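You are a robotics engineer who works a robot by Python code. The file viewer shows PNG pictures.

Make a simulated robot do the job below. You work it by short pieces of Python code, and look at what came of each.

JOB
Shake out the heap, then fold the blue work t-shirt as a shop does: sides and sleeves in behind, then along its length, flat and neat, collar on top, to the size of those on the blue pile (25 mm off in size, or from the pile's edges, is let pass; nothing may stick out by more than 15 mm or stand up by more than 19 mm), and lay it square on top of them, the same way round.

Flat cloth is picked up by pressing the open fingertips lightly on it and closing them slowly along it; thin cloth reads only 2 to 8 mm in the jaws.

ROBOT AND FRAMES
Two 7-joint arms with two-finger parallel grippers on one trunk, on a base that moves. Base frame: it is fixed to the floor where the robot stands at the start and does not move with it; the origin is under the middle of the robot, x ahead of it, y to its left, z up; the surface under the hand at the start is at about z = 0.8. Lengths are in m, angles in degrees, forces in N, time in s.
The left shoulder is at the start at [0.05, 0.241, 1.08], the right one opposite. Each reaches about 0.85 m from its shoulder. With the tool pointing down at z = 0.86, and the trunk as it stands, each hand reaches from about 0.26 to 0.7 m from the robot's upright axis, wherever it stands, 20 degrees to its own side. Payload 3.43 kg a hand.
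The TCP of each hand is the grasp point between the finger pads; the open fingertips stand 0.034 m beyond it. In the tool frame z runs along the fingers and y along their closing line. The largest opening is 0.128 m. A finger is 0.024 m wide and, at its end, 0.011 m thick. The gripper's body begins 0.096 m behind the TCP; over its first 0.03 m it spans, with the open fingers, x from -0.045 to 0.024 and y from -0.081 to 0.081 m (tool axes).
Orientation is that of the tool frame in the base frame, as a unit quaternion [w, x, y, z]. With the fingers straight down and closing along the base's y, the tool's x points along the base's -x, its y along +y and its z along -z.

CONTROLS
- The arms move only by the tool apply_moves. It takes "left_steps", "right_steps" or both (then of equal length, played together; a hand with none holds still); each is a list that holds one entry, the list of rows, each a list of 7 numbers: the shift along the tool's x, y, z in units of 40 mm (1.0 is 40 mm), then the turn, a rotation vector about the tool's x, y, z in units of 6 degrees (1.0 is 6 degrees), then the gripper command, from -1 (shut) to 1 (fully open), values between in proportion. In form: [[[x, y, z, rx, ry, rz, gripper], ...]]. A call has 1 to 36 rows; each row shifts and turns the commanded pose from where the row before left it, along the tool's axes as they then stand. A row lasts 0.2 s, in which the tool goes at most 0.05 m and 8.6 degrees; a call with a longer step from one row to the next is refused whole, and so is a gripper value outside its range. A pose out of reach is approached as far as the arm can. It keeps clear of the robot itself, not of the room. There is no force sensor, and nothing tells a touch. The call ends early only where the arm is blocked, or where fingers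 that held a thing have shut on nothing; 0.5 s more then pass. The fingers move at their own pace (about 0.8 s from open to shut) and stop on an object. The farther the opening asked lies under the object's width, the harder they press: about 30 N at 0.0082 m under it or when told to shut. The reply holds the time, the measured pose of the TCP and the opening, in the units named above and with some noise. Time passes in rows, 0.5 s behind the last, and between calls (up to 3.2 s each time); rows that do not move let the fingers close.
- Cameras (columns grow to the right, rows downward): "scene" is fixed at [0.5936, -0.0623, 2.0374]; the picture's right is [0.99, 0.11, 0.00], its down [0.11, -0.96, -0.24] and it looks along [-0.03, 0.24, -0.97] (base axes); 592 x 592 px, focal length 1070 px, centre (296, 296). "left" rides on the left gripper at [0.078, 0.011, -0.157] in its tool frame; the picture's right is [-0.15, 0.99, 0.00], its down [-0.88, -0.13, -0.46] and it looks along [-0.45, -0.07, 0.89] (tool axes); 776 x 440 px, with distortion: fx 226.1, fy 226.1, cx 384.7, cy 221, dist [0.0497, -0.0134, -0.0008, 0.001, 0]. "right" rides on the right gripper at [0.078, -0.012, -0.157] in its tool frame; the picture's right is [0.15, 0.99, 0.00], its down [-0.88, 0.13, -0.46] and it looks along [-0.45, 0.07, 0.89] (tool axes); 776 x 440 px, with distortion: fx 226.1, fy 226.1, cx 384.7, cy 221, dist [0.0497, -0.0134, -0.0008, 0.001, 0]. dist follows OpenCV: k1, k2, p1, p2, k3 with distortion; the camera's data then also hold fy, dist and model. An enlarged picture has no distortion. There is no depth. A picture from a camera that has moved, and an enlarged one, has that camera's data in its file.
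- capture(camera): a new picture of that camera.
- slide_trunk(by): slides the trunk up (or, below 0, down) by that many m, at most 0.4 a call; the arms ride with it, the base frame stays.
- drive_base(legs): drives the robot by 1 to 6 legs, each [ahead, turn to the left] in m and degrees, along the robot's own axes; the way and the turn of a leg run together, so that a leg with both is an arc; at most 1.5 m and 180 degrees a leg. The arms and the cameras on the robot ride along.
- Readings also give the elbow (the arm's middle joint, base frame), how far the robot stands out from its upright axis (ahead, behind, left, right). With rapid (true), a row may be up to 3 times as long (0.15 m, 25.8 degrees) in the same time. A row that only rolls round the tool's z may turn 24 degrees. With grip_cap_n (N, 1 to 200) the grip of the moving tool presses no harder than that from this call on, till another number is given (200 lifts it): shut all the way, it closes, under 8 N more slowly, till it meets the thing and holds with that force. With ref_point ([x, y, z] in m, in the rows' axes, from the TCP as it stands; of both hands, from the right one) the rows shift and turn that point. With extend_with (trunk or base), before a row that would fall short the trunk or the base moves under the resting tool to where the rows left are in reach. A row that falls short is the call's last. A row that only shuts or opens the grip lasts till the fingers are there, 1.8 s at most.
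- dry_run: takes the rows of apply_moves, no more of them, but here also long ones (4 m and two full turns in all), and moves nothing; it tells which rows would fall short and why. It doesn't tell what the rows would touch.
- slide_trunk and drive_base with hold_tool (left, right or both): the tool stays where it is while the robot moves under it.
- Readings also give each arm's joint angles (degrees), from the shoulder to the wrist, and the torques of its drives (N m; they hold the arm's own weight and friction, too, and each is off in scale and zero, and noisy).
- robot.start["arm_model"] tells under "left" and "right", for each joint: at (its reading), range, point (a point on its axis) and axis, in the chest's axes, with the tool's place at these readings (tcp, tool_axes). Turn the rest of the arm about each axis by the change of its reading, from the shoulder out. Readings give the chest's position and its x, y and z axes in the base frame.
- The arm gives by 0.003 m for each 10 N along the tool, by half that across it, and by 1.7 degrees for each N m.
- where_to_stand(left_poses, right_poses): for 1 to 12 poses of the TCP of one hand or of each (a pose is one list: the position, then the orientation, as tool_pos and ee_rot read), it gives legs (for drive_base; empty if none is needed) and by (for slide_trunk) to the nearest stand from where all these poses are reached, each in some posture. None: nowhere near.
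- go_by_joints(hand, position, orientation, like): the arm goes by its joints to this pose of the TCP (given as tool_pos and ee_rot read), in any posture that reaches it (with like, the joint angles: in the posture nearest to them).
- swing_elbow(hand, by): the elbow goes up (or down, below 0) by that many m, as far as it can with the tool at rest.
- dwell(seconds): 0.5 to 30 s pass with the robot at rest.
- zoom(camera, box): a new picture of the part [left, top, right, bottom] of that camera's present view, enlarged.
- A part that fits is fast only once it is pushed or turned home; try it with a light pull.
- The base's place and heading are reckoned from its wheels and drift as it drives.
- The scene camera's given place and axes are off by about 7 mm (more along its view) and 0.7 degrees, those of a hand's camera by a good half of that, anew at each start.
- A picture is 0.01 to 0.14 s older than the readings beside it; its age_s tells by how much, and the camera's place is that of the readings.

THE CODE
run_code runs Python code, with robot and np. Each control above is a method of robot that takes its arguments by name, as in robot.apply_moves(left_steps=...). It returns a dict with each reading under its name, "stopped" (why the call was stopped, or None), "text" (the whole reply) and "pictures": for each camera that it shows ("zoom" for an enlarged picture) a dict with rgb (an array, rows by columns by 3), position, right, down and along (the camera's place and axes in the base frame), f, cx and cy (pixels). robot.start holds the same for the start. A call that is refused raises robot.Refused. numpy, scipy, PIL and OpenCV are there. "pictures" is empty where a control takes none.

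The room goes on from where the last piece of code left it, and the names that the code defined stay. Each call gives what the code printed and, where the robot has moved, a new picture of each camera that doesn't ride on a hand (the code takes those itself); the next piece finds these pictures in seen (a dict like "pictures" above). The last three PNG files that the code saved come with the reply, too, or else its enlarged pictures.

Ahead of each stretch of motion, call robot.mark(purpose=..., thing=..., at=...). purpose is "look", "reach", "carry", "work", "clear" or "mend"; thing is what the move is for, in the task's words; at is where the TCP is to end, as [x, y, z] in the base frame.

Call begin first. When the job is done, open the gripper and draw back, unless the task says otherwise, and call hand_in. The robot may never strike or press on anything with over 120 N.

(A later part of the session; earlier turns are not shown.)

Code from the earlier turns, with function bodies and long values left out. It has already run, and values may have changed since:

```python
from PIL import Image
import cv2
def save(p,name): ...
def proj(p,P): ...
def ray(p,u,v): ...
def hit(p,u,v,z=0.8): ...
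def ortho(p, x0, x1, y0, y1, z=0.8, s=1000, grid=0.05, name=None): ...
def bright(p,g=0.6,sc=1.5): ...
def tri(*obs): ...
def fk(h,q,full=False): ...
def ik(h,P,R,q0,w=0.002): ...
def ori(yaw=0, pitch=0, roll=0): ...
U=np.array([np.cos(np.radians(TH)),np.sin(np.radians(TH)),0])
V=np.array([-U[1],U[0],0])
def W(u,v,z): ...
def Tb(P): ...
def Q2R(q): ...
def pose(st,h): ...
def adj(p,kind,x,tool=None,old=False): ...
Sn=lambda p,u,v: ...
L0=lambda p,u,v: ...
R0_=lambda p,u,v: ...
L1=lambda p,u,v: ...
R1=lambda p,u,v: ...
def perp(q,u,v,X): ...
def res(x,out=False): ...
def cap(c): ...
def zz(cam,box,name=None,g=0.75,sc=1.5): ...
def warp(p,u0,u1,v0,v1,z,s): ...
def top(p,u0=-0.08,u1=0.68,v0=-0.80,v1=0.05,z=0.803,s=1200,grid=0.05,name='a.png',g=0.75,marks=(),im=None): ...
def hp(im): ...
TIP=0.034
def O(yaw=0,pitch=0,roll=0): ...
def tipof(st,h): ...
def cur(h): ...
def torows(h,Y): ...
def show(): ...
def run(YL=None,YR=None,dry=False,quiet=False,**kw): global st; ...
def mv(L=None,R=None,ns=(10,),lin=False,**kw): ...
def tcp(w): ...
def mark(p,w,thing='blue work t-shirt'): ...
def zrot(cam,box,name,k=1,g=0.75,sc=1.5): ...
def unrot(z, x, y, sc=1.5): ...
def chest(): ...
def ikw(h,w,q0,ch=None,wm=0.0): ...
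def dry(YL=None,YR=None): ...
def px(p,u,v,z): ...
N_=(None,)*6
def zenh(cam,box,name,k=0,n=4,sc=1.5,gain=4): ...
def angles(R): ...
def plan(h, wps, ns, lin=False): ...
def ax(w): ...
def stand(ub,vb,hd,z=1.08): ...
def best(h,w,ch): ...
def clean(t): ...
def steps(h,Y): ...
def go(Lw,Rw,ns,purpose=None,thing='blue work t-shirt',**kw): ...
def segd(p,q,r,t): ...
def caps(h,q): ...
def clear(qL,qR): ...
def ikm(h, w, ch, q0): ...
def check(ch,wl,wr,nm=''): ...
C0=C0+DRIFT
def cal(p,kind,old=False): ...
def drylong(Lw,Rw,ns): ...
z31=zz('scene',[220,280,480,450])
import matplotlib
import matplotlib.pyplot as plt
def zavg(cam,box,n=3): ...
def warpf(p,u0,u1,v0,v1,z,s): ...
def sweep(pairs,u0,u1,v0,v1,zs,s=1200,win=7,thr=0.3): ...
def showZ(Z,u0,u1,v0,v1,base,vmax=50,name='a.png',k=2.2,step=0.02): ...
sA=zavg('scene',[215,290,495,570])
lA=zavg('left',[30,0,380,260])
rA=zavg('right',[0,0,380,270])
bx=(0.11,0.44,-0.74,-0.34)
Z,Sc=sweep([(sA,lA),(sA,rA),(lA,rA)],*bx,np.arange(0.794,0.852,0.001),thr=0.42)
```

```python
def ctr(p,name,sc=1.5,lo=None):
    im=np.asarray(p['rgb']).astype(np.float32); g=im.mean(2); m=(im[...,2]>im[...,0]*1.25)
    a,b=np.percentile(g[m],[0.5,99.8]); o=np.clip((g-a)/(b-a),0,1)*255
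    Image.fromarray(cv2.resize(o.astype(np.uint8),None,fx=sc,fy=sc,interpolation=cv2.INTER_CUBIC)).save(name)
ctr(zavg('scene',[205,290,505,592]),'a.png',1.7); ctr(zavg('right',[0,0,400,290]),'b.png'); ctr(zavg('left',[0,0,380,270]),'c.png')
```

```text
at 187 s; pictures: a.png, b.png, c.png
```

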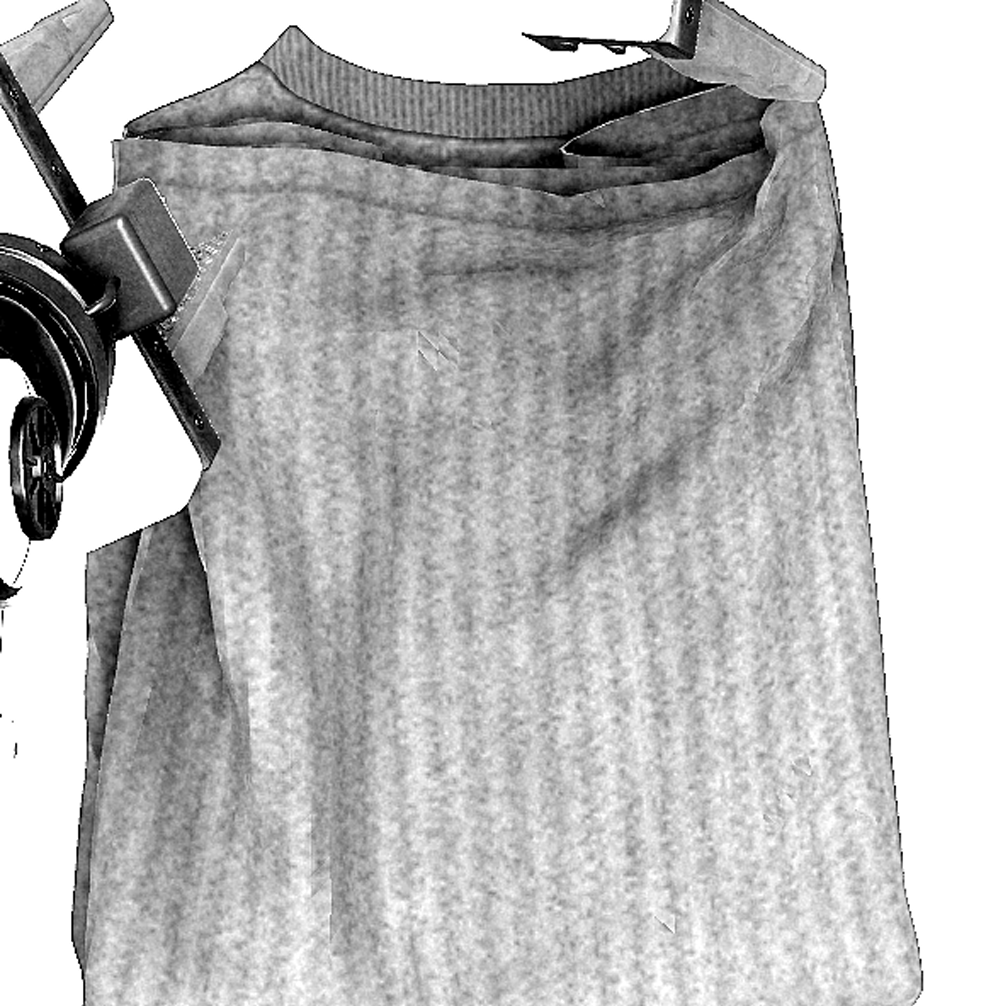

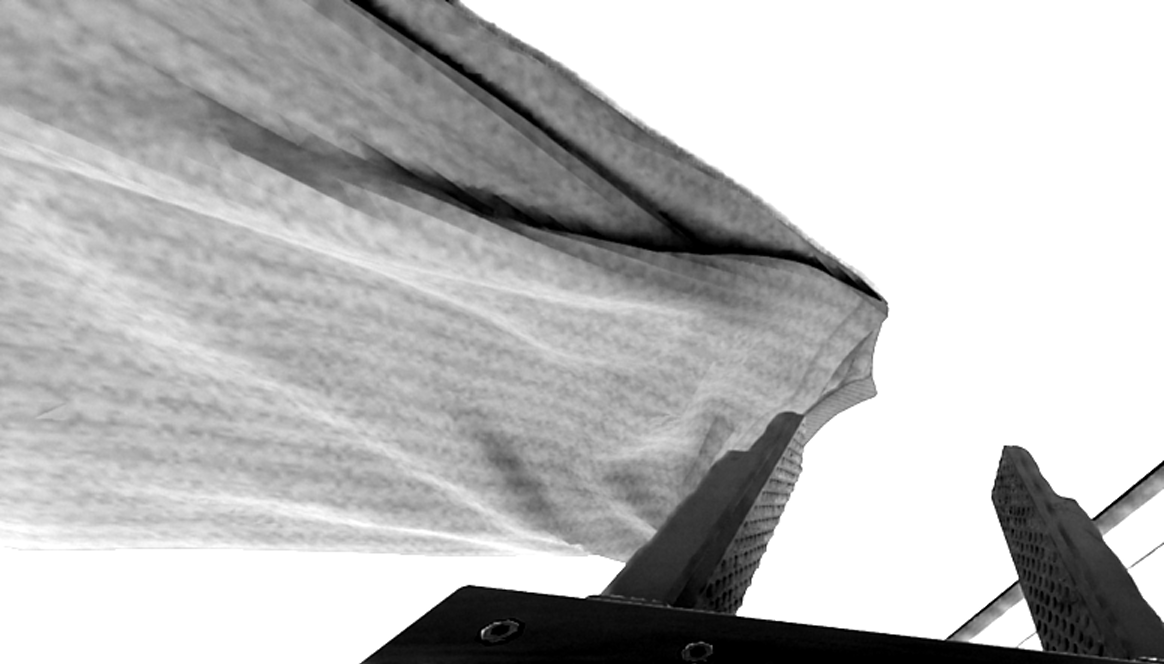

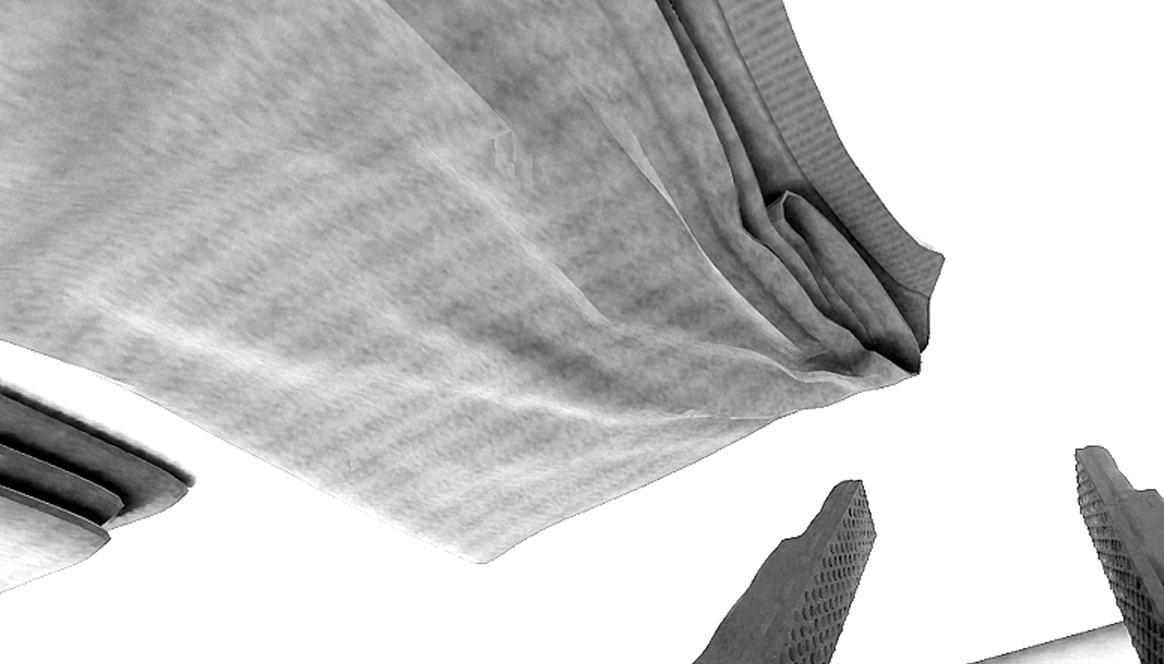

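```python
for yaw,pit,ro in [(22,22,-3),(30,28,-3),(38,30,-3),(45,30,-3),(45,38,0),(30,25,5),(22,22,8)]:
    Lw=[(0.386,-0.42,0.87,-12,27,0,0.056),(0.386,-0.425,0.815,-12,27,-3,0.056)]
    Rw=[(0.19,-0.43,0.87,yaw,pit,ro+5,0.056),(0.19,-0.425,0.815,yaw,pit,ro,0.056)]
    print(yaw,pit,ro,drylong(Lw,Rw,(4,4)))
for hd in (18,24):
    print(hd); ch=stand(-0.276,-0.7565,hd)
    check(ch,(0.386,-0.425,0.815,-12,30,-3),(0.19,-0.425,0.815,20,22,-3),'collar')
    check(ch,(0.386,-0.425,0.815,-5,32,-3),(0.19,-0.425,0.815,28,25,-3),'collar')
    check(ch,(0.36,-0.60,1.22,-25,55,0),(0.165,-0.60,1.22,30,50,0),'hang')
```

```text
22 22 -3 right hand would fall short: row 3, 4, 5, 6, 7, 8 (row 3: the arm would meet the robot's body; short by 0.02 m and 7.0 degrees; no clear posture reaches the last pose from here; it does with the tool turned by [23.0, 15.0, 11.0] degrees about the base axes; )
30 28 -3 right hand would fall short: row 3, 4, 5, 6, 7, 8 (row 3: the arm would meet the robot's body; short by 0.017 m and 6.0 degrees; no clear posture reaches the last pose from here; it does with the tool turned by [10.0, 9.0, 7.0] degrees about the base axes; )
38 30 -3 right hand would fall short: row 4, 5, 6, 7, 8 (row 4: the arm would meet the robot's body; short by 0.004 m and 1.0 degrees; no clear posture reaches the last pose from here; it does with the tool turned by [9.0, 10.0, 7.0] degrees about the base axes; )
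45 30 -3 right hand would fall short: row 7, 8 (row 7: the arm would meet the robot's body; short by 0.015 m and 1.0 degrees; no clear posture reaches the last pose from here; it does with the tool turned by [7.0, 11.0, 7.0] degrees about the base axes; )
45 38 0 every row is in reach
30 25 5 right hand would fall short: row 5, 6, 7, 8 (row 5: the arm would meet the robot's body; short by 0.008 m and 1.0 degrees; no clear posture reaches the last pose from here; it does with the tool turned by [11.0, 8.0, 6.0] degrees about the base axes; )
22 22 8 right hand would fall short: row 4, 6, 7, 8 (row 4: the arm would meet the robot's body; short by 0.016 m and 2.0 degrees; no clear posture reaches the last pose from here; it does with the tool turned by [12.0, 7.0, 6.0] degrees about the base axes; )
18
  collar   L [  91   18 -100   47  100  -54   -1] e0 m41  R [  88  -23  -90   48 -114   84 -110] e3 m0  clear -0.007
  collar   L [  91   20 -100   55   92  -51   14] e0 m43  R [  89  -19  -93   56 -114   80 -113] e0 m4  clear -0.002
  hang     L [118  14 -79  60  98 -64   9] e0 m37  R [ 141   18  -85   97  -86   87 -109] e0 m28  clear 0.047
24
  collar   L [ 89   3 -99  29 107 -56 -12] e0 m26  R [  90  -15  -93   57 -110   85 -104] e0 m8  clear -0.038
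  collar   L [ 87   7 -93  41  91 -54   5] e0 m30  R [  90  -10  -94   65 -114   82 -107] e0 m13  clear -0.015
  hang     L [120   5 -82  50 106 -61   2] e0 m28  R [ 146   23  -90  101  -83   87 -107] e0 m24  clear 0.047
at 187 s; pictures: scene
```

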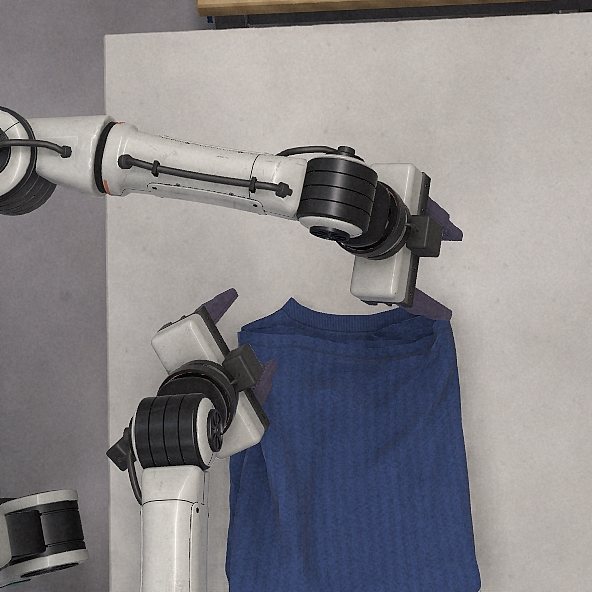

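```python
for yaw,pit in [(36,38),(40,36),(42,40),(45,38)]:
    Lw=[(0.384,-0.42,0.87,-20,27,0,0.056),(0.382,-0.425,0.815,-20,27,-3,0.056),(0.382,-0.45,0.93,-20,35,0,0),(0.37,-0.56,1.10,-22,48,0,0),(0.35,-0.72,1.20,-25,52,0,0)]
    Rw=[(0.196,-0.435,0.87,yaw,pit,5,0.056),(0.196,-0.425,0.815,yaw,pit,-1,0.056),(0.196,-0.45,0.93,yaw,pit+8,3,0),(0.184,-0.56,1.10,32,52,0,0),(0.164,-0.72,1.20,22,52,0,0)]
    print(yaw,pit,drylong(Lw,Rw,(4,4,4,6,6)))
for hd in (-20,-28,-36):
    print(hd); ch=stand(-0.276,-0.7565,hd)
    check(ch,(0.27,-0.80,1.20,-22,45,0),(0.084,-0.80,1.20,15,45,0),'over')
    check(ch,(0.27,-1.06,0.875,-25,25,0),(0.084,-1.06,0.875,0,15,10),'rel')
    check(ch,(0.27,-1.06,0.875,-15,20,10),(0.084,-1.06,0.875,-10,15,25),'rel')
    check(ch,(0.27,-1.14,0.875,-35,30,-5),(0.084,-1.14,0.875,-5,15,5),'sweep')
```

```text
36 38 every row is in reach
40 36 every row is in reach
42 40 every row is in reach
45 38 every row is in reach
-20
  over     L [133  36 -84  97  90 -94  60] e0 m21  R [ 143   18  -77  105  -73   79 -116] e0 m27  clear 0.054
  rel      L [ 97 -10 -95  54  78 -77  61] e0 m13  R [ 111   55 -104  119  -81   69 -136] e0 m25  clear 0.031
  rel      L [ 95 -23 -90  32  72 -89  57] e14 m0  R [ 104   64 -100  119  -76   61 -135] e0 m25  clear 0.029
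  sweep    L [ 95 -20 -94  36  80 -65  46] e0 m3  R [ 107   61 -100  114  -86   76 -141] e0 m30  clear 0.029
-28
  over     L [141  45 -91 103  92 -96  63] e0 m19  R [ 139   12  -73  101  -75   78 -121] e0 m31  clear 0.054
  rel      L [ 101    3 -100   67   81  -76   69] e0 m26  R [ 106   43 -100  111  -80   69 -140] e0 m32  clear 0.031
  rel      L [ 98 -14 -96  39  79 -91  63] e0 m9  R [ 103   51 -100  111  -73   60 -139] e0 m33  clear 0.027
  sweep    L [ 97  -4 -96  55  77 -67  57] e0 m19  R [ 106   48 -100  107  -84   74 -144] e0 m28  clear 0.029
-36
  over     L [151  53 -99 109  95 -99  65] e0 m16  R [ 141    7  -75   96  -71   71 -127] e0 m29  clear 0.054
  rel      L [ 102   16 -100   79   78  -79   76] e0 m36  R [ 101   32  -95  102  -81   71 -144] e0 m28  clear 0.031
  rel      L [ 101    2 -102   57   84  -90   73] e0 m25  R [ 101   39  -98  102  -71   60 -143] e0 m29  clear 0.027
  sweep    L [  99    9 -100   68   77  -67   66] e0 m32  R [ 104   36  -98   98  -82   73 -149] e0 m23  clear 0.029
at 187 s; pictures: scene
```

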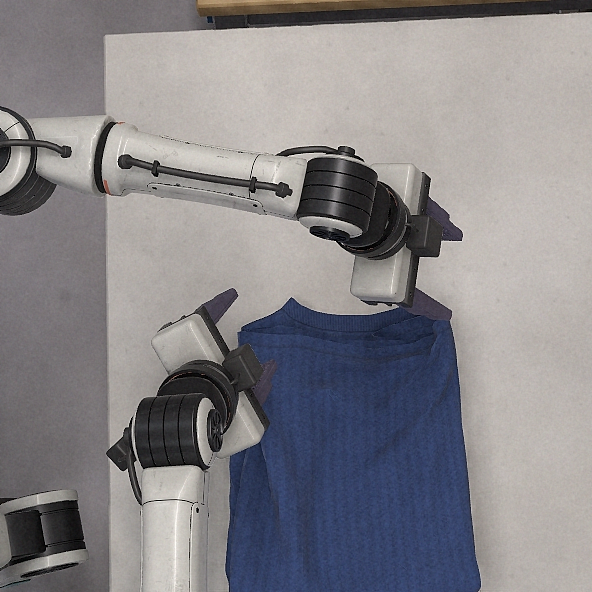

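```python
Lw=[(0.385,-0.423,0.865,-19,27,-1,0.056),(0.385,-0.427,0.8135,-20,27,-3,0.056),N_+(0.0,),None]
Rw=[(0.198,-0.428,0.865,36,38,4,0.056),(0.200,-0.421,0.8145,37,38,-1,0.056),N_+(0.0,),None]
if go(Lw,Rw,(5,4,8,2),'reach'):
    zz('left',[250,40,520,270],'a.png'); zz('right',[250,40,520,270],'b.png'); top(cap('scene'),z=0.81,name='c.png')
```

```text
[(np.float64(0.02), np.float64(2.4)), (np.float64(0.019), np.float64(6.4))] right hand would fall short: row 9 (row 9: the arm would meet the robot's body; short by 0.005 m and 0.0 degrees; the last pose is in reach with the trunk moved by -0.05 m; )
NOT RUN
at 187 s; pictures: scene
```

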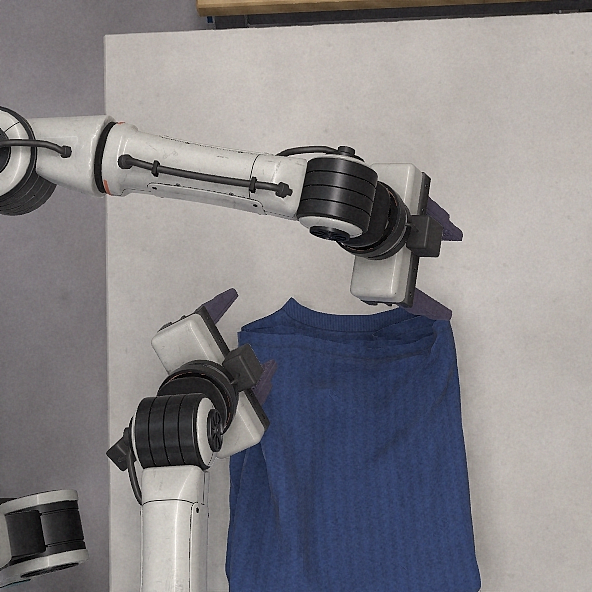

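```python
Rw=[(0.198,-0.43,0.865,41,39,4,0.056),(0.200,-0.422,0.8148,42,40,-1,0.056),N_+(0.0,),None]
if go(Lw,Rw,(5,4,8,2),'reach'):
    zz('left',[250,40,520,270],'a.png'); zz('right',[250,40,520,270],'b.png'); top(cap('scene'),z=0.81,name='c.png')
```

```text
[(np.float64(0.02), np.float64(2.4)), (np.float64(0.019), np.float64(6.9))] every row is in reach
left tip [ 0.3849 -0.4271  0.8153] ang [-20.3  26.9  -3. ] gap 0.0088 err [ 0.  -0.1  1.8] q [91.0, 30.3, -97.8, 54.5, 101.6, -58.2, -8.0] tq [22.09, -0.48, 5.24, -1.18, -0.14, 0.75, 0.02]
right tip [ 0.2011 -0.4225  0.8166] ang [41.8 40.2 -1.4] gap 0.0037 err [ 0.9 -0.2  1.8] q [98.8, -18.0, -111.0, 72.2, -115.6, 53.4, -105.7] tq [11.9, 0.66, 5.97, -1.27, -0.1, -0.38, -0.1]
t 197.8 chest [0.1501, -0.213, 1.0804] stopped None
at 198 s; pictures: scene, a.png, b.png, c.png
```

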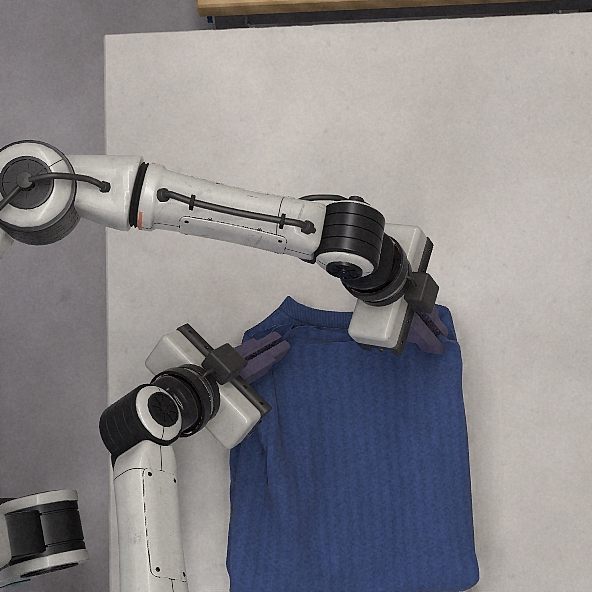

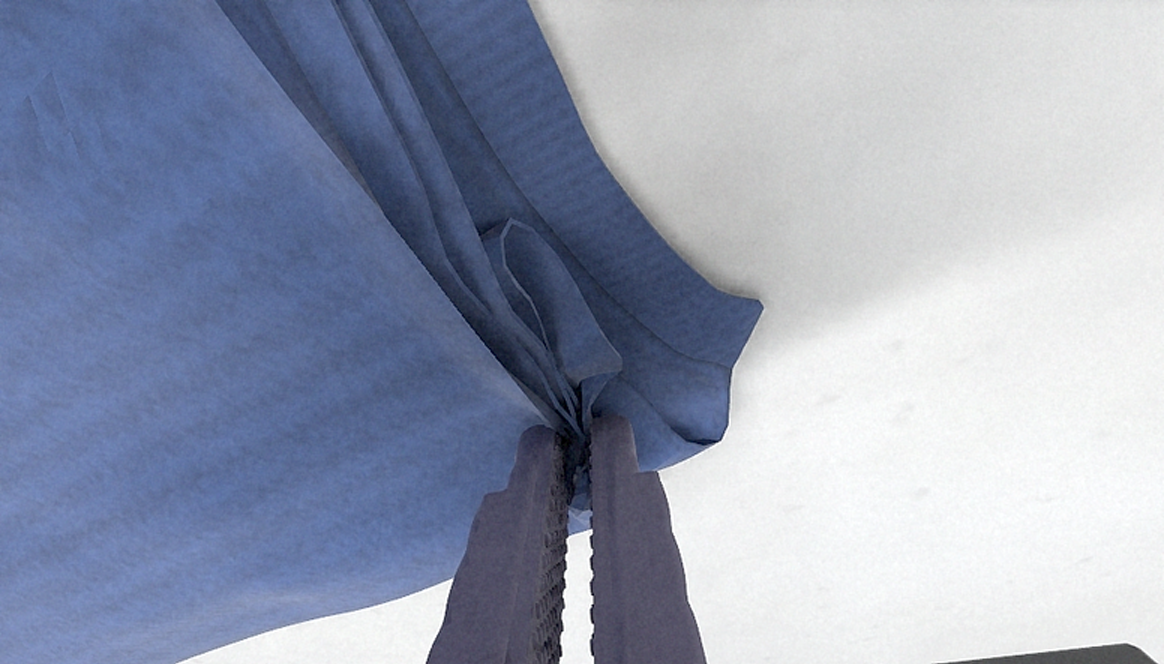

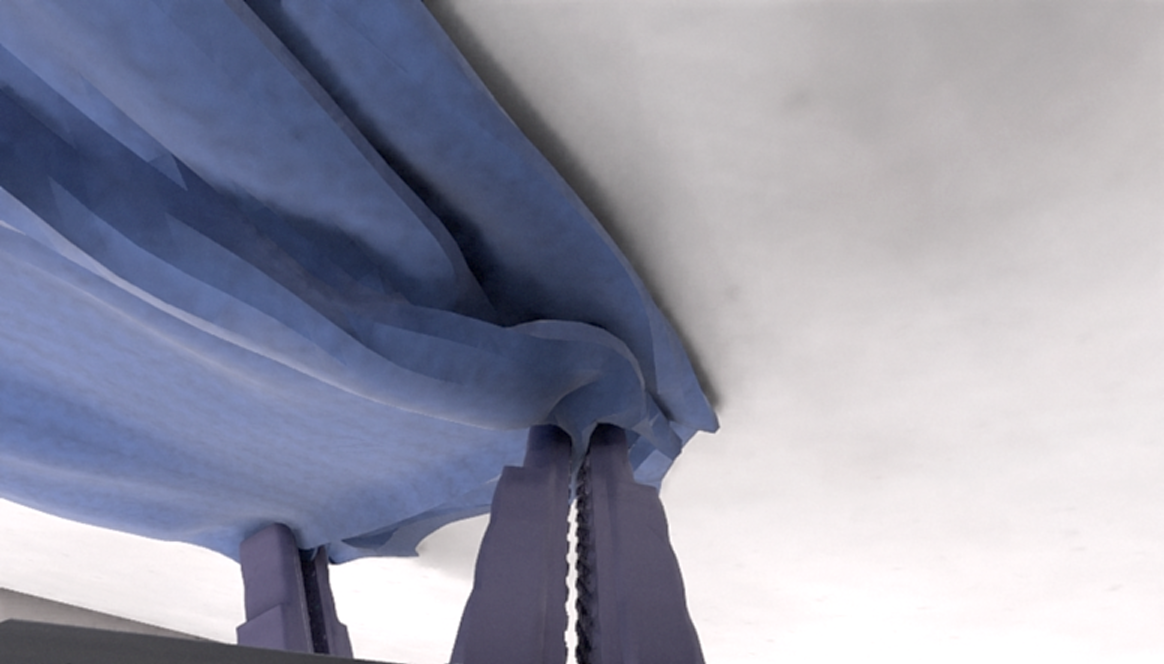

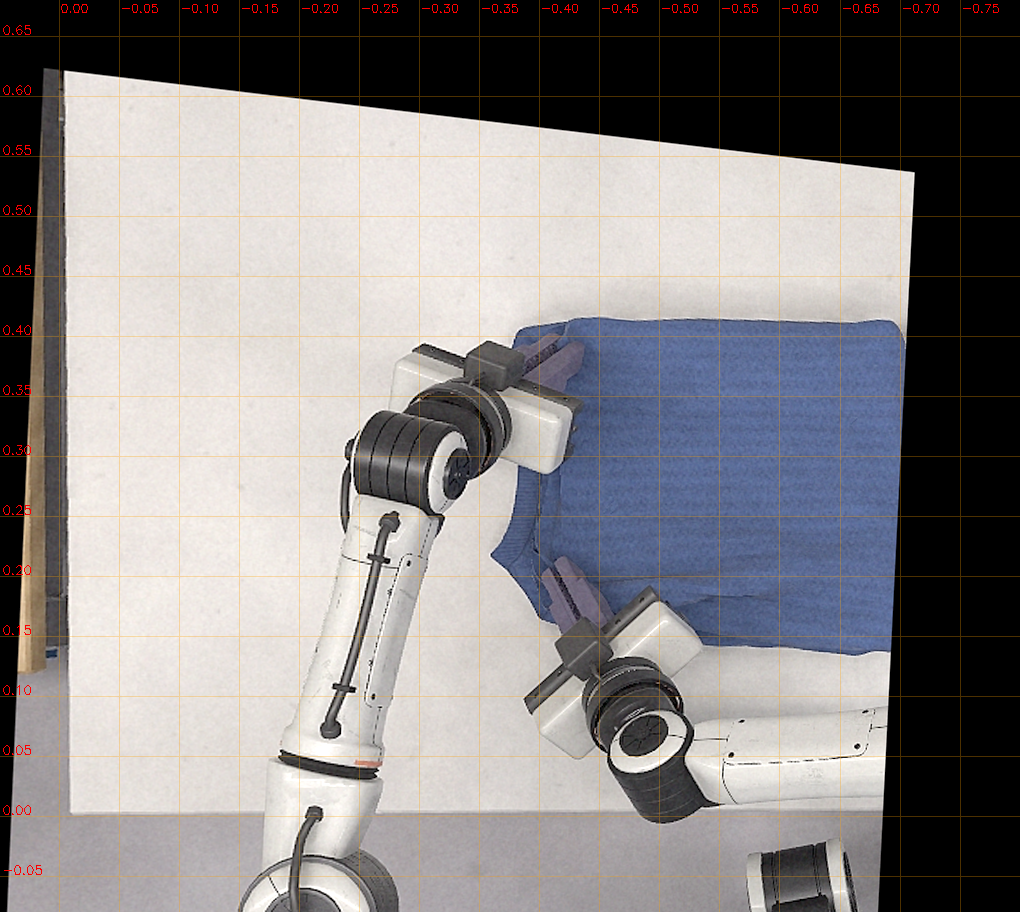

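```python
show()
Lw=[N_+(0.058,),None,(0.383,-0.44,0.88,-20,27,0,0.062),(0.375,-0.56,0.97,-22,30,0,0.075)]
Rw=[N_+(0.058,),None,(0.195,-0.45,0.88,38,36,4,0.062),(0.175,-0.58,0.97,22,24,0,0.075)]
if go(Lw,Rw,(7,1,3,6),'mend'):
    top(cap('scene'),z=0.81,name='a.png'); save(cap('left'),'b.png'); save(cap('right'),'c.png')
```

```text
left tip [ 0.3849 -0.4271  0.8153] ang [-20.3  26.9  -3. ] gap 0.0088 err [ 0.  -0.1  1.8] q [91.0, 30.3, -97.8, 54.5, 101.6, -58.2, -8.0] tq [22.09, -0.48, 5.24, -1.18, -0.14, 0.75, 0.02]
right tip [ 0.2011 -0.4225  0.8166] ang [41.8 40.2 -1.4] gap 0.0037 err [ 0.9 -0.2  1.8] q [98.8, -18.0, -111.0, 72.2, -115.6, 53.4, -105.7] tq [11.9, 0.66, 5.97, -1.27, -0.1, -0.38, -0.1]
t 197.8 chest [0.1501, -0.213, 1.0804] stopped None
[(np.float64(0.034), np.float64(1.3)), (np.float64(0.034), np.float64(4.4))] every row is in reach
left tip [ 0.3748 -0.5597  0.9704] ang [-22.   30.    0.1] gap 0.0751 err [-0.2  0.2  0.5] q [107.3, 22.3, -96.7, 66.4, 98.2, -67.0, 12.6] tq [22.09, -1.11, 6.88, -1.75, 0.0, 0.57, 0.02]
right tip [ 0.1755 -0.5806  0.9703] ang [21.8 24.2 -0. ] gap 0.0751 err [ 0.5 -0.5  0.2] q [117.3, 1.6, -94.2, 89.2, -86.2, 81.2, -103.2] tq [13.29, 2.09, 6.33, -3.16, -0.44, 0.06, -0.13]
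t 203.4 chest [0.1504, -0.2126, 1.0804] stopped None
at 203 s; pictures: scene, a.png, b.png, c.png
```

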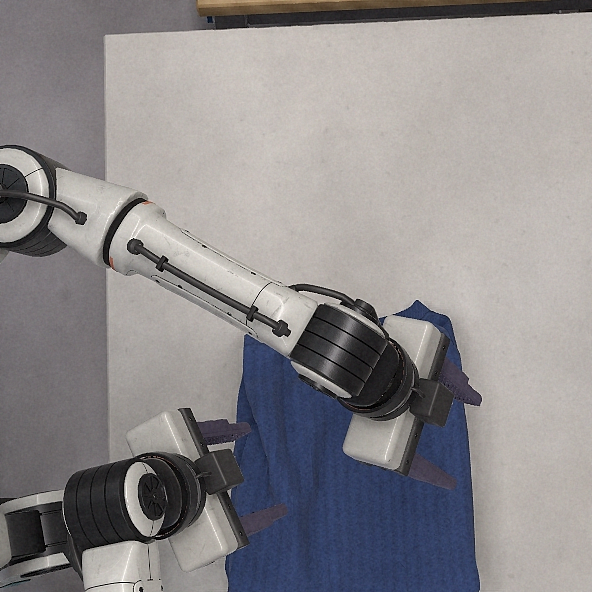

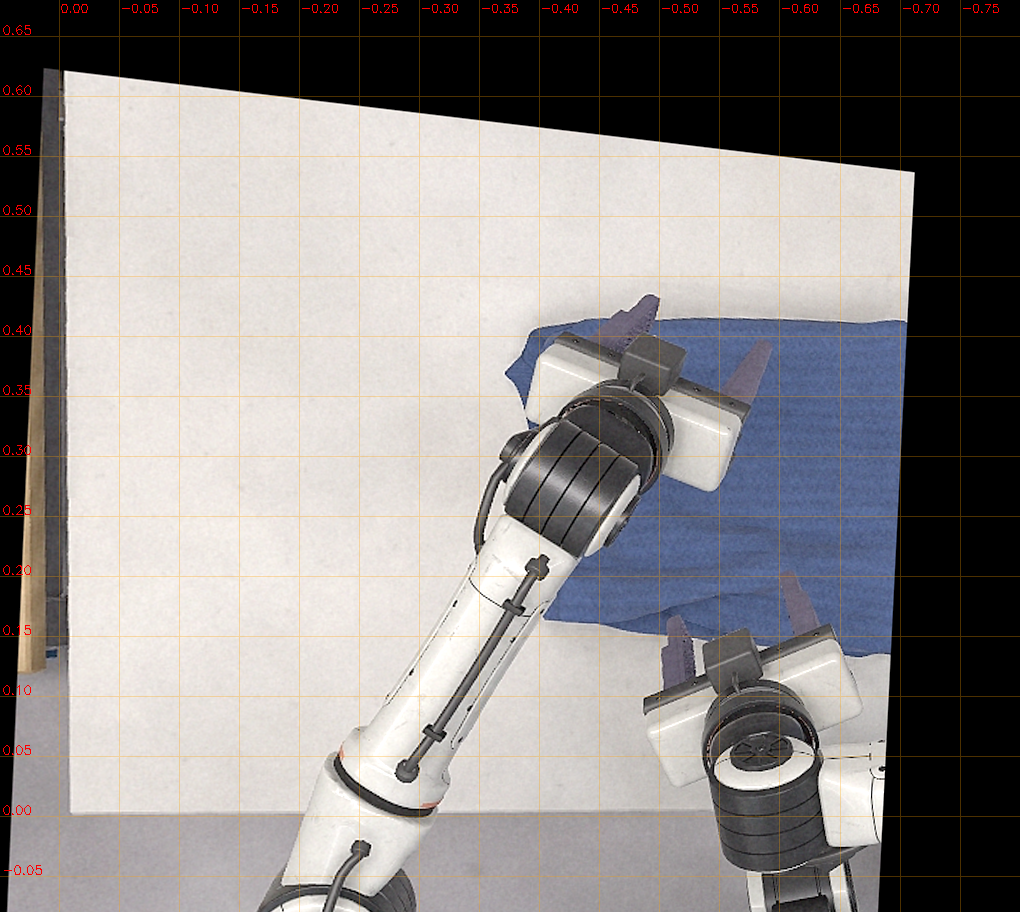

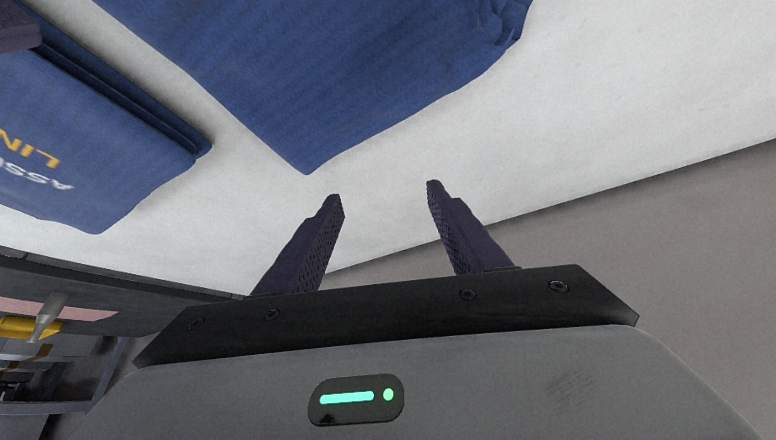

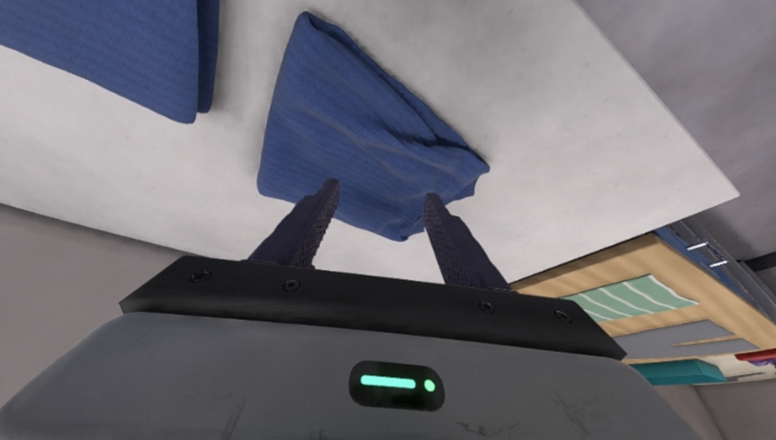

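```python
zz('right',[240,0,510,250],'a.png'); zz('left',[400,0,580,130],'b.png')
pl8=cap('left'); pr8=cap('right')
for ub,vb in ((-0.26,-0.60),(-0.26,-0.63)):
    for hd in (0,6):
        print(ub,vb,hd); ch=stand(ub,vb,hd)
        check(ch,(0.385,-0.41,0.808,-18,24,-11),(0.18,-0.415,0.808,18,18,-11),'open')
        check(ch,(0.375,-0.445,0.813,-18,24,-20),(0.19,-0.45,0.813,18,18,-20),'shut')
        check(ch,(0.36,-0.56,1.24,-22,50,0),(0.175,-0.56,1.24,20,45,0),'hang')
    for hd in (-40,-48):
        print(ub,vb,hd); ch=stand(ub,vb,hd)
        check(ch,(0.265,-0.79,1.20,-25,45,0),(0.08,-0.79,1.20,10,40,0),'over')
        check(ch,(0.265,-1.05,0.875,-25,22,-5),(0.08,-1.05,0.875,-5,12,10),'rel')
        check(ch,(0.265,-1.14,0.875,-35,28,-15),(0.08,-1.14,0.875,-10,15,0),'sweep')
```

```text
-0.26 -0.6 0
  open     L [  93   40 -100   76   97  -56   19] e0 m47  R [  86  -23  -90   67 -114   94 -110] e5 m0  clear 0.061
  shut     L [ 92  40 -99  75 106 -54  16] e0 m48  R [  85  -23  -90   68 -119  102 -113] e6 m0  clear 0.056
  hang     L [124  20 -77  71  86 -81  34] e0 m34  R [ 143   16  -82   90  -77   87 -118] e0 m27  clear 0.047
-0.26 -0.6 6
  open     L [  92   29 -100   67  100  -57   14] e0 m47  R [  91  -17  -95   72 -107   91 -104] e0 m6  clear 0.053
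  shut     L [ 90  29 -97  66 108 -56  12] e0 m50  R [  94  -18  -99   72 -105   96 -106] e0 m5  clear 0.051
  hang     L [122  12 -73  64  85 -79  30] e0 m35  R [ 143   20  -81   94  -78   92 -115] e0 m23  clear 0.047
-0.26 -0.6 -40
  over     L [ 137   34  -89   96   87 -101   72] e0 m14  R [ 134   21  -75   97  -67   79 -142] e0 m30  clear 0.047
  rel      L [ 97  -9 -96  33  83 -76  59] e0 m14  R [  92   35  -84   82  -82   84 -166] e0 m6  clear 0.035
  sweep    L [ 92 -21 -91   8  87 -59  39] e11 m2  R [  98   37  -93   78  -87   79 -169] e0 m3  clear 0.043
-0.26 -0.6 -48
  over     L [ 145   43  -97  103   91 -103   75] e0 m12  R [ 134   15  -75   92  -65   75 -148] e0 m24  clear 0.047
  rel      L [  99    8 -100   54   84  -76   71] e0 m31  R [  91   21  -82   71  -83   85 -172] e0 m0  clear 0.035
  sweep    L [ 94  -1 -95  35  83 -62  55] e0 m22  R [  95   23  -88   68  -90   80 -172] e5 m0  clear 0.046
-0.26 -0.63 0
  open     L [  93   43 -100   75   99  -57   14] e0 m47  R [  86  -23  -90   68 -115   91 -110] e23 m0  clear 0.078
  shut     L [ 91  43 -98  74 107 -55  12] e0 m49  R [  85  -23  -90   68 -118   99 -113] e24 m0  clear 0.073
  hang     L [124  25 -77  73  87 -81  32] e0 m34  R [ 141   10  -79   85  -80   89 -117] e0 m26  clear 0.047
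-0.26 -0.63 6
  open     L [ 92  32 -99  66 102 -58  10] e0 m48  R [  86  -23  -90   63 -114   95 -109] e1 m0  clear 0.049
  shut     L [ 89  32 -96  65 109 -57   8] e0 m51  R [  85  -23  -90   63 -118  103 -111] e3 m0  clear 0.050
  hang     L [121  16 -73  66  85 -80  28] e0 m35  R [ 145   15  -84   89  -77   90 -114] e0 m25  clear 0.046
-0.26 -0.63 -40
  over     L [ 147   38 -101  101   95  -95   72] e0 m20  R [ 135   18  -74   97  -68   79 -138] e0 m34  clear 0.047
  rel      L [ 99   0 -99  50  84 -75  67] e0 m23  R [  94   34  -86   87  -81   82 -161] e0 m11  clear 0.035
  sweep    L [ 94 -10 -96  29  88 -60  50] e0 m13  R [ 100   37  -94   83  -87   78 -163] e0 m9  clear 0.045
-0.26 -0.63 -48
  over     L [ 149   47 -100  107   93 -103   74] e0 m12  R [ 135   11  -74   92  -66   75 -144] e0 m28  clear 0.047
  rel      L [ 100   15 -100   65   82  -77   76] e0 m38  R [  92   21  -83   77  -83   84 -166] e0 m6  clear 0.035
  sweep    L [ 93   9 -90  52  75 -65  63] e0 m32  R [  97   23  -92   72  -87   78 -169] e0 m3  clear 0.045
at 203 s; pictures: a.png, b.png
```

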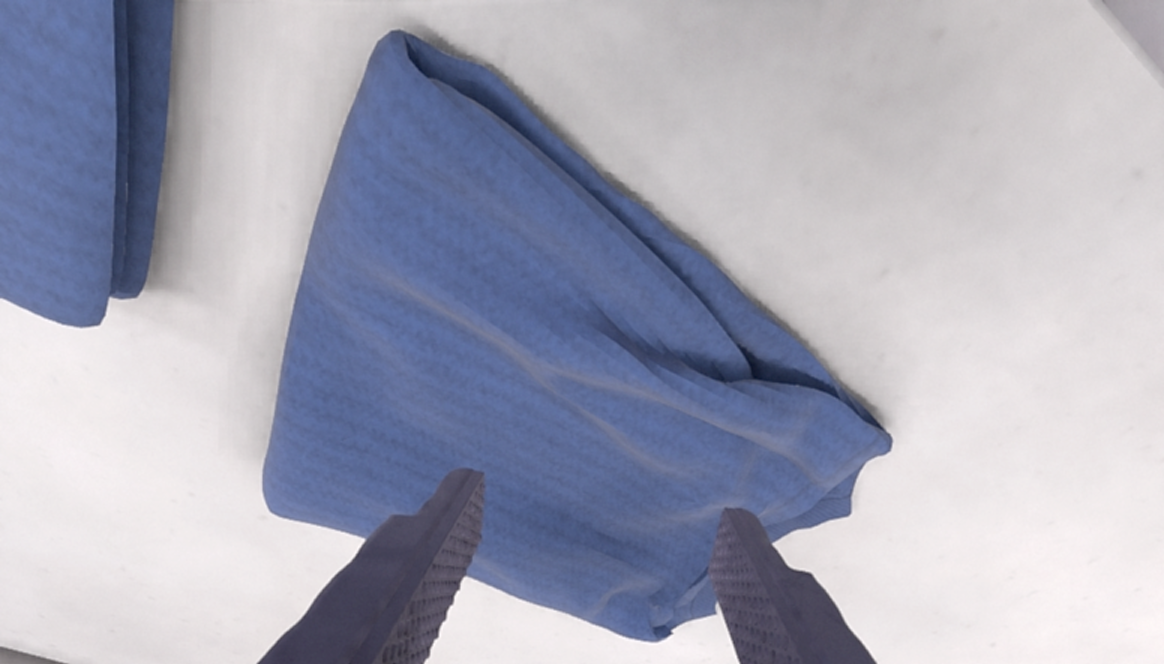

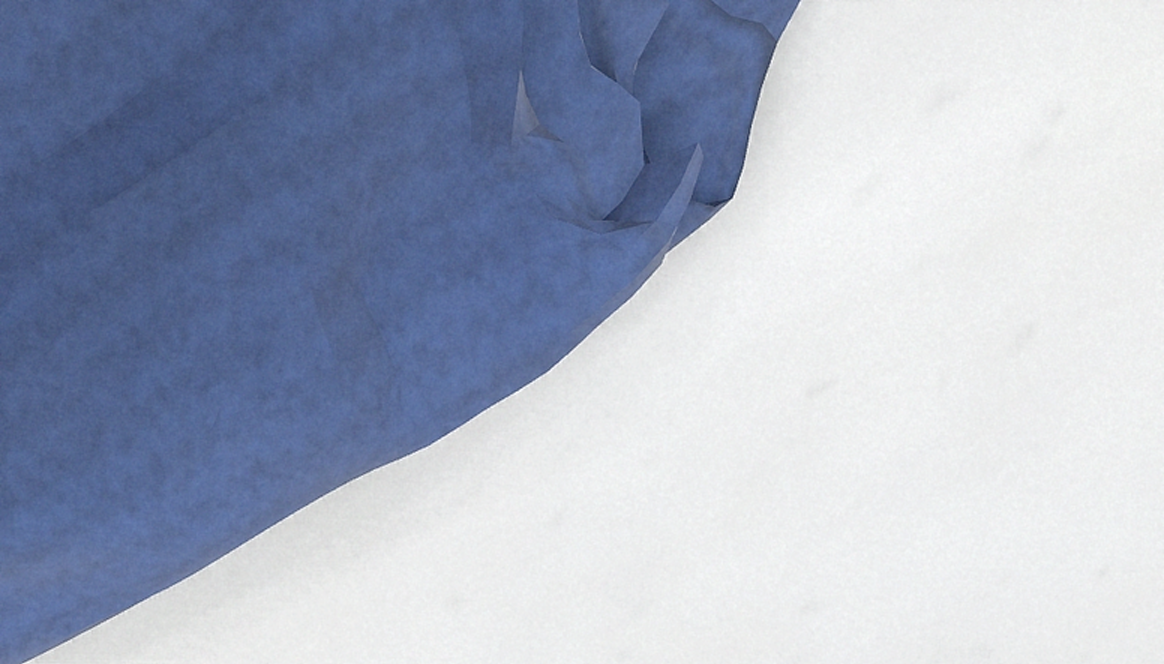

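```python
import inspect
show()
```

```text
left tip [ 0.3748 -0.5597  0.9704] ang [-22.   30.    0.1] gap 0.0751 err [-0.2  0.2  0.5] q [107.3, 22.3, -96.7, 66.4, 98.2, -67.0, 12.6] tq [22.09, -1.11, 6.88, -1.75, 0.0, 0.57, 0.02]
right tip [ 0.1755 -0.5806  0.9703] ang [21.8 24.2 -0. ] gap 0.0751 err [ 0.5 -0.5  0.2] q [117.3, 1.6, -94.2, 89.2, -86.2, 81.2, -103.2] tq [13.29, 2.09, 6.33, -3.16, -0.44, 0.06, -0.13]
t 203.4 chest [0.1504, -0.2126, 1.0804] stopped None
at 203 s; pictures: none, as the robot has not moved
```

```python
ps=cap('scene'); pl=cap('left'); pr=cap('right')
top(ps,0.0,0.55,-0.82,-0.27,z=0.82,s=1600,name='a.png')
save(pl,'b.png'); save(pr,'c.png')
print(TIP,C0,U,V)
```

```text
0.034 [0.29952812 0.57600701 0.        ] [0.98685572 0.16160382 0.        ] [-0.16160382  0.98685572  0.        ]
at 203 s; pictures: a.png, b.png, c.png
```

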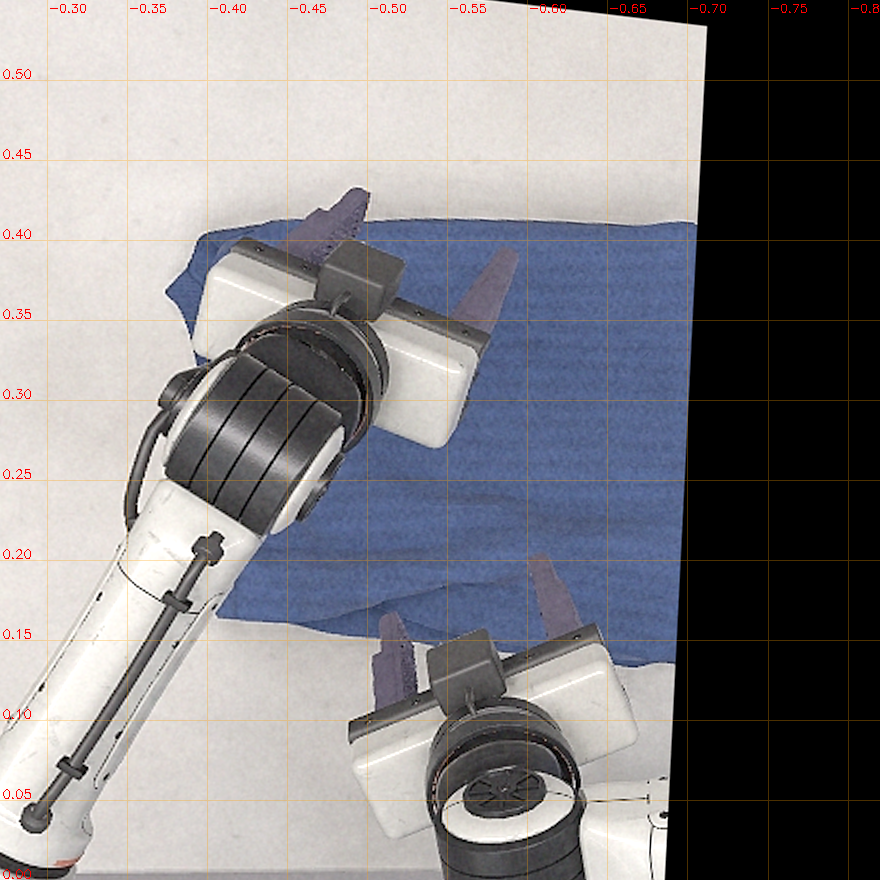

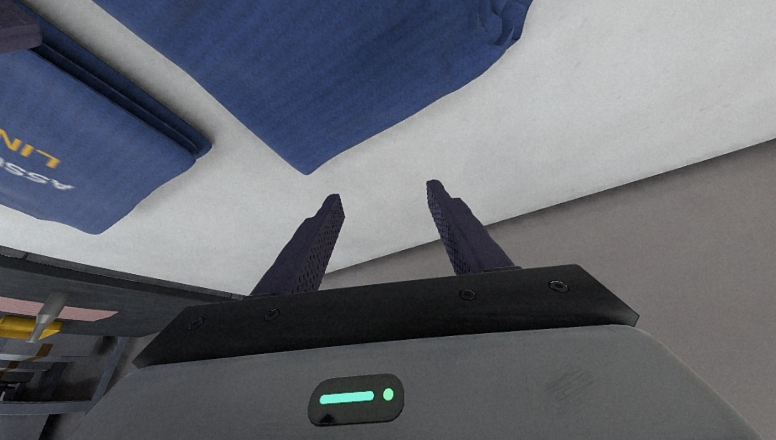

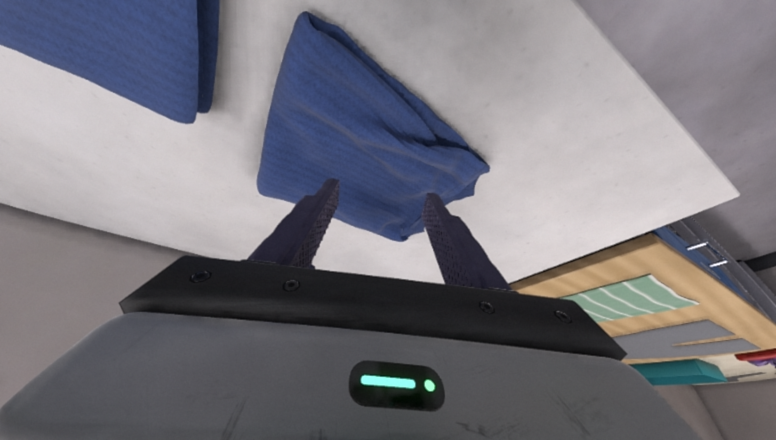

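```python
zr=zz('right',[230,0,530,260],'a.png')
zl=zz('left',[0,20,260,260],'b.png')
zl2=zz('left',[380,0,580,130],'c.png')
```

```text
at 203 s; pictures: a.png, b.png, c.png
```

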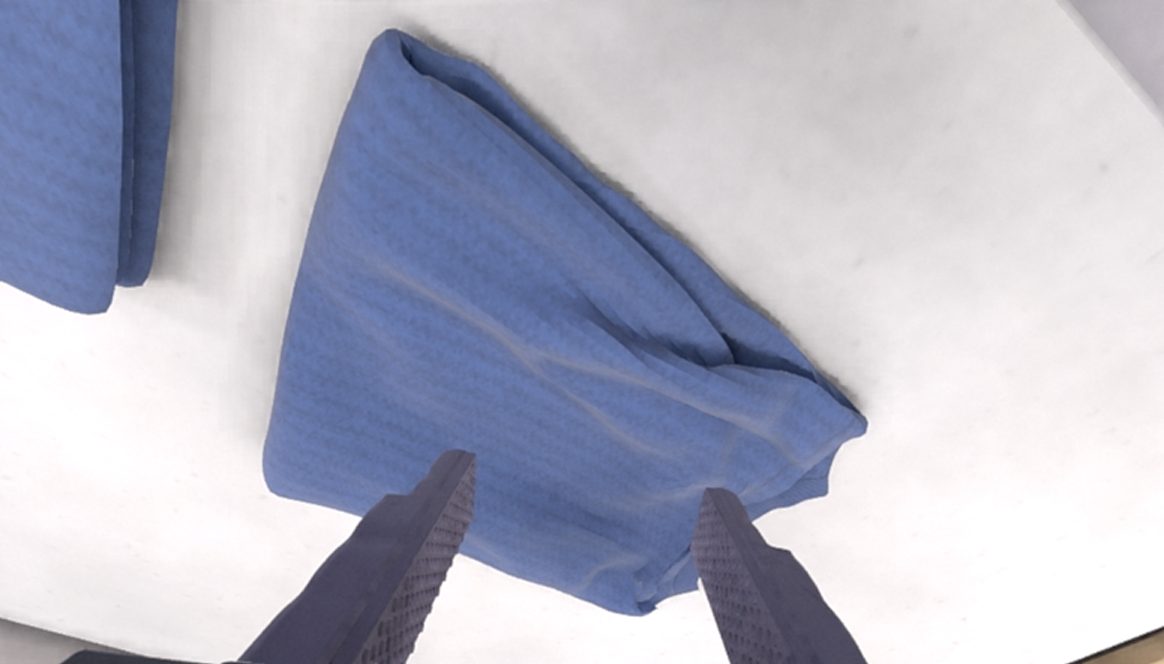

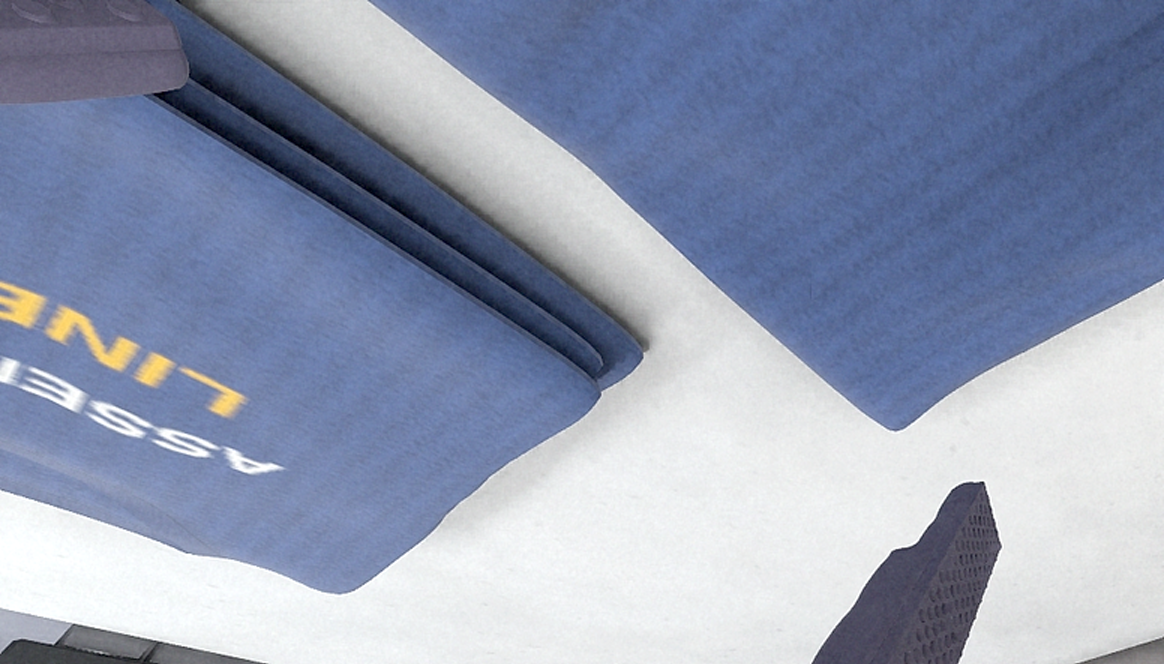

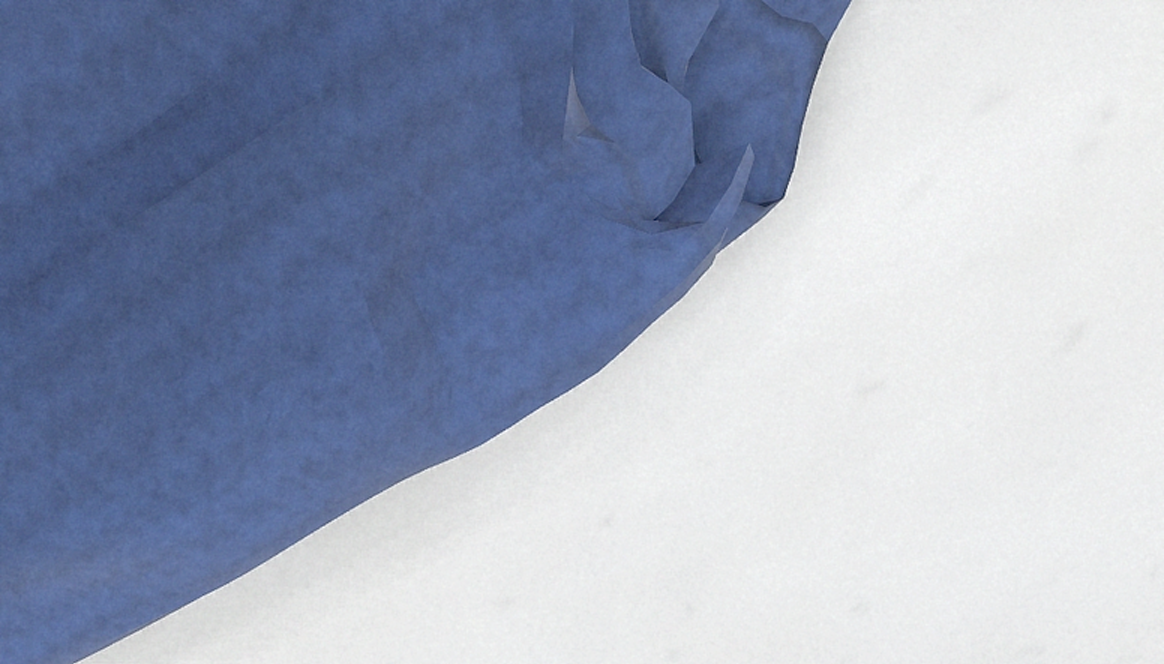

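```python
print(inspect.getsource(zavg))
zr=zavg('right',[230,0,530,260]) if True else None
top(zr,0.08,0.48,-0.76,-0.32,z=0.825,s=2200,grid=0.02,name='a.png')
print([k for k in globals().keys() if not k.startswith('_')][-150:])
```

```text
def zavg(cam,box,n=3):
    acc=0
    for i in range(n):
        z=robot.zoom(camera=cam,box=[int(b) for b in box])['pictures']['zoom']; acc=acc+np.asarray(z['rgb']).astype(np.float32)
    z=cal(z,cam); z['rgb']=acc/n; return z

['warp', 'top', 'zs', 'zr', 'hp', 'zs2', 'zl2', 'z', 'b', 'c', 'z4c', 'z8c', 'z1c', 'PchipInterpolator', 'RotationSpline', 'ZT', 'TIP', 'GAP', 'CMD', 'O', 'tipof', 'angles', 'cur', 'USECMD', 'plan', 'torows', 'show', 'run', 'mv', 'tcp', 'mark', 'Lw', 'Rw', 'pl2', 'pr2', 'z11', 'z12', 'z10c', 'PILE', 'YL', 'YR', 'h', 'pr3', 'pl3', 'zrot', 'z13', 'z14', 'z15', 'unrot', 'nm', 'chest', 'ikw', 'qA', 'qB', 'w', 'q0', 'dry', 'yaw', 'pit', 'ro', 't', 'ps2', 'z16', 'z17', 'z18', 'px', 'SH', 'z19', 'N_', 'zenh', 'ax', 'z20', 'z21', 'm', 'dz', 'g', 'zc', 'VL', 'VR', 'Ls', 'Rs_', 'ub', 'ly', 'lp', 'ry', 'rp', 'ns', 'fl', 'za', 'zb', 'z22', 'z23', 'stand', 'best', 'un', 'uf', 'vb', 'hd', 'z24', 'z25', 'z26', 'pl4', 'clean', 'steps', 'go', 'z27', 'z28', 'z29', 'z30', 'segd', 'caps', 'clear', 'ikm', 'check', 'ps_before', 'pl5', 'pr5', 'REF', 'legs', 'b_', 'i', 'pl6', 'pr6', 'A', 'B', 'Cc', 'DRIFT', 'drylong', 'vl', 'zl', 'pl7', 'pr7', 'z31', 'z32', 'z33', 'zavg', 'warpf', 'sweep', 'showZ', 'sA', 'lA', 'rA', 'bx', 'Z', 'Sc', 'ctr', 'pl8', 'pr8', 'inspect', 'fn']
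at 203 s; pictures: a.png
```

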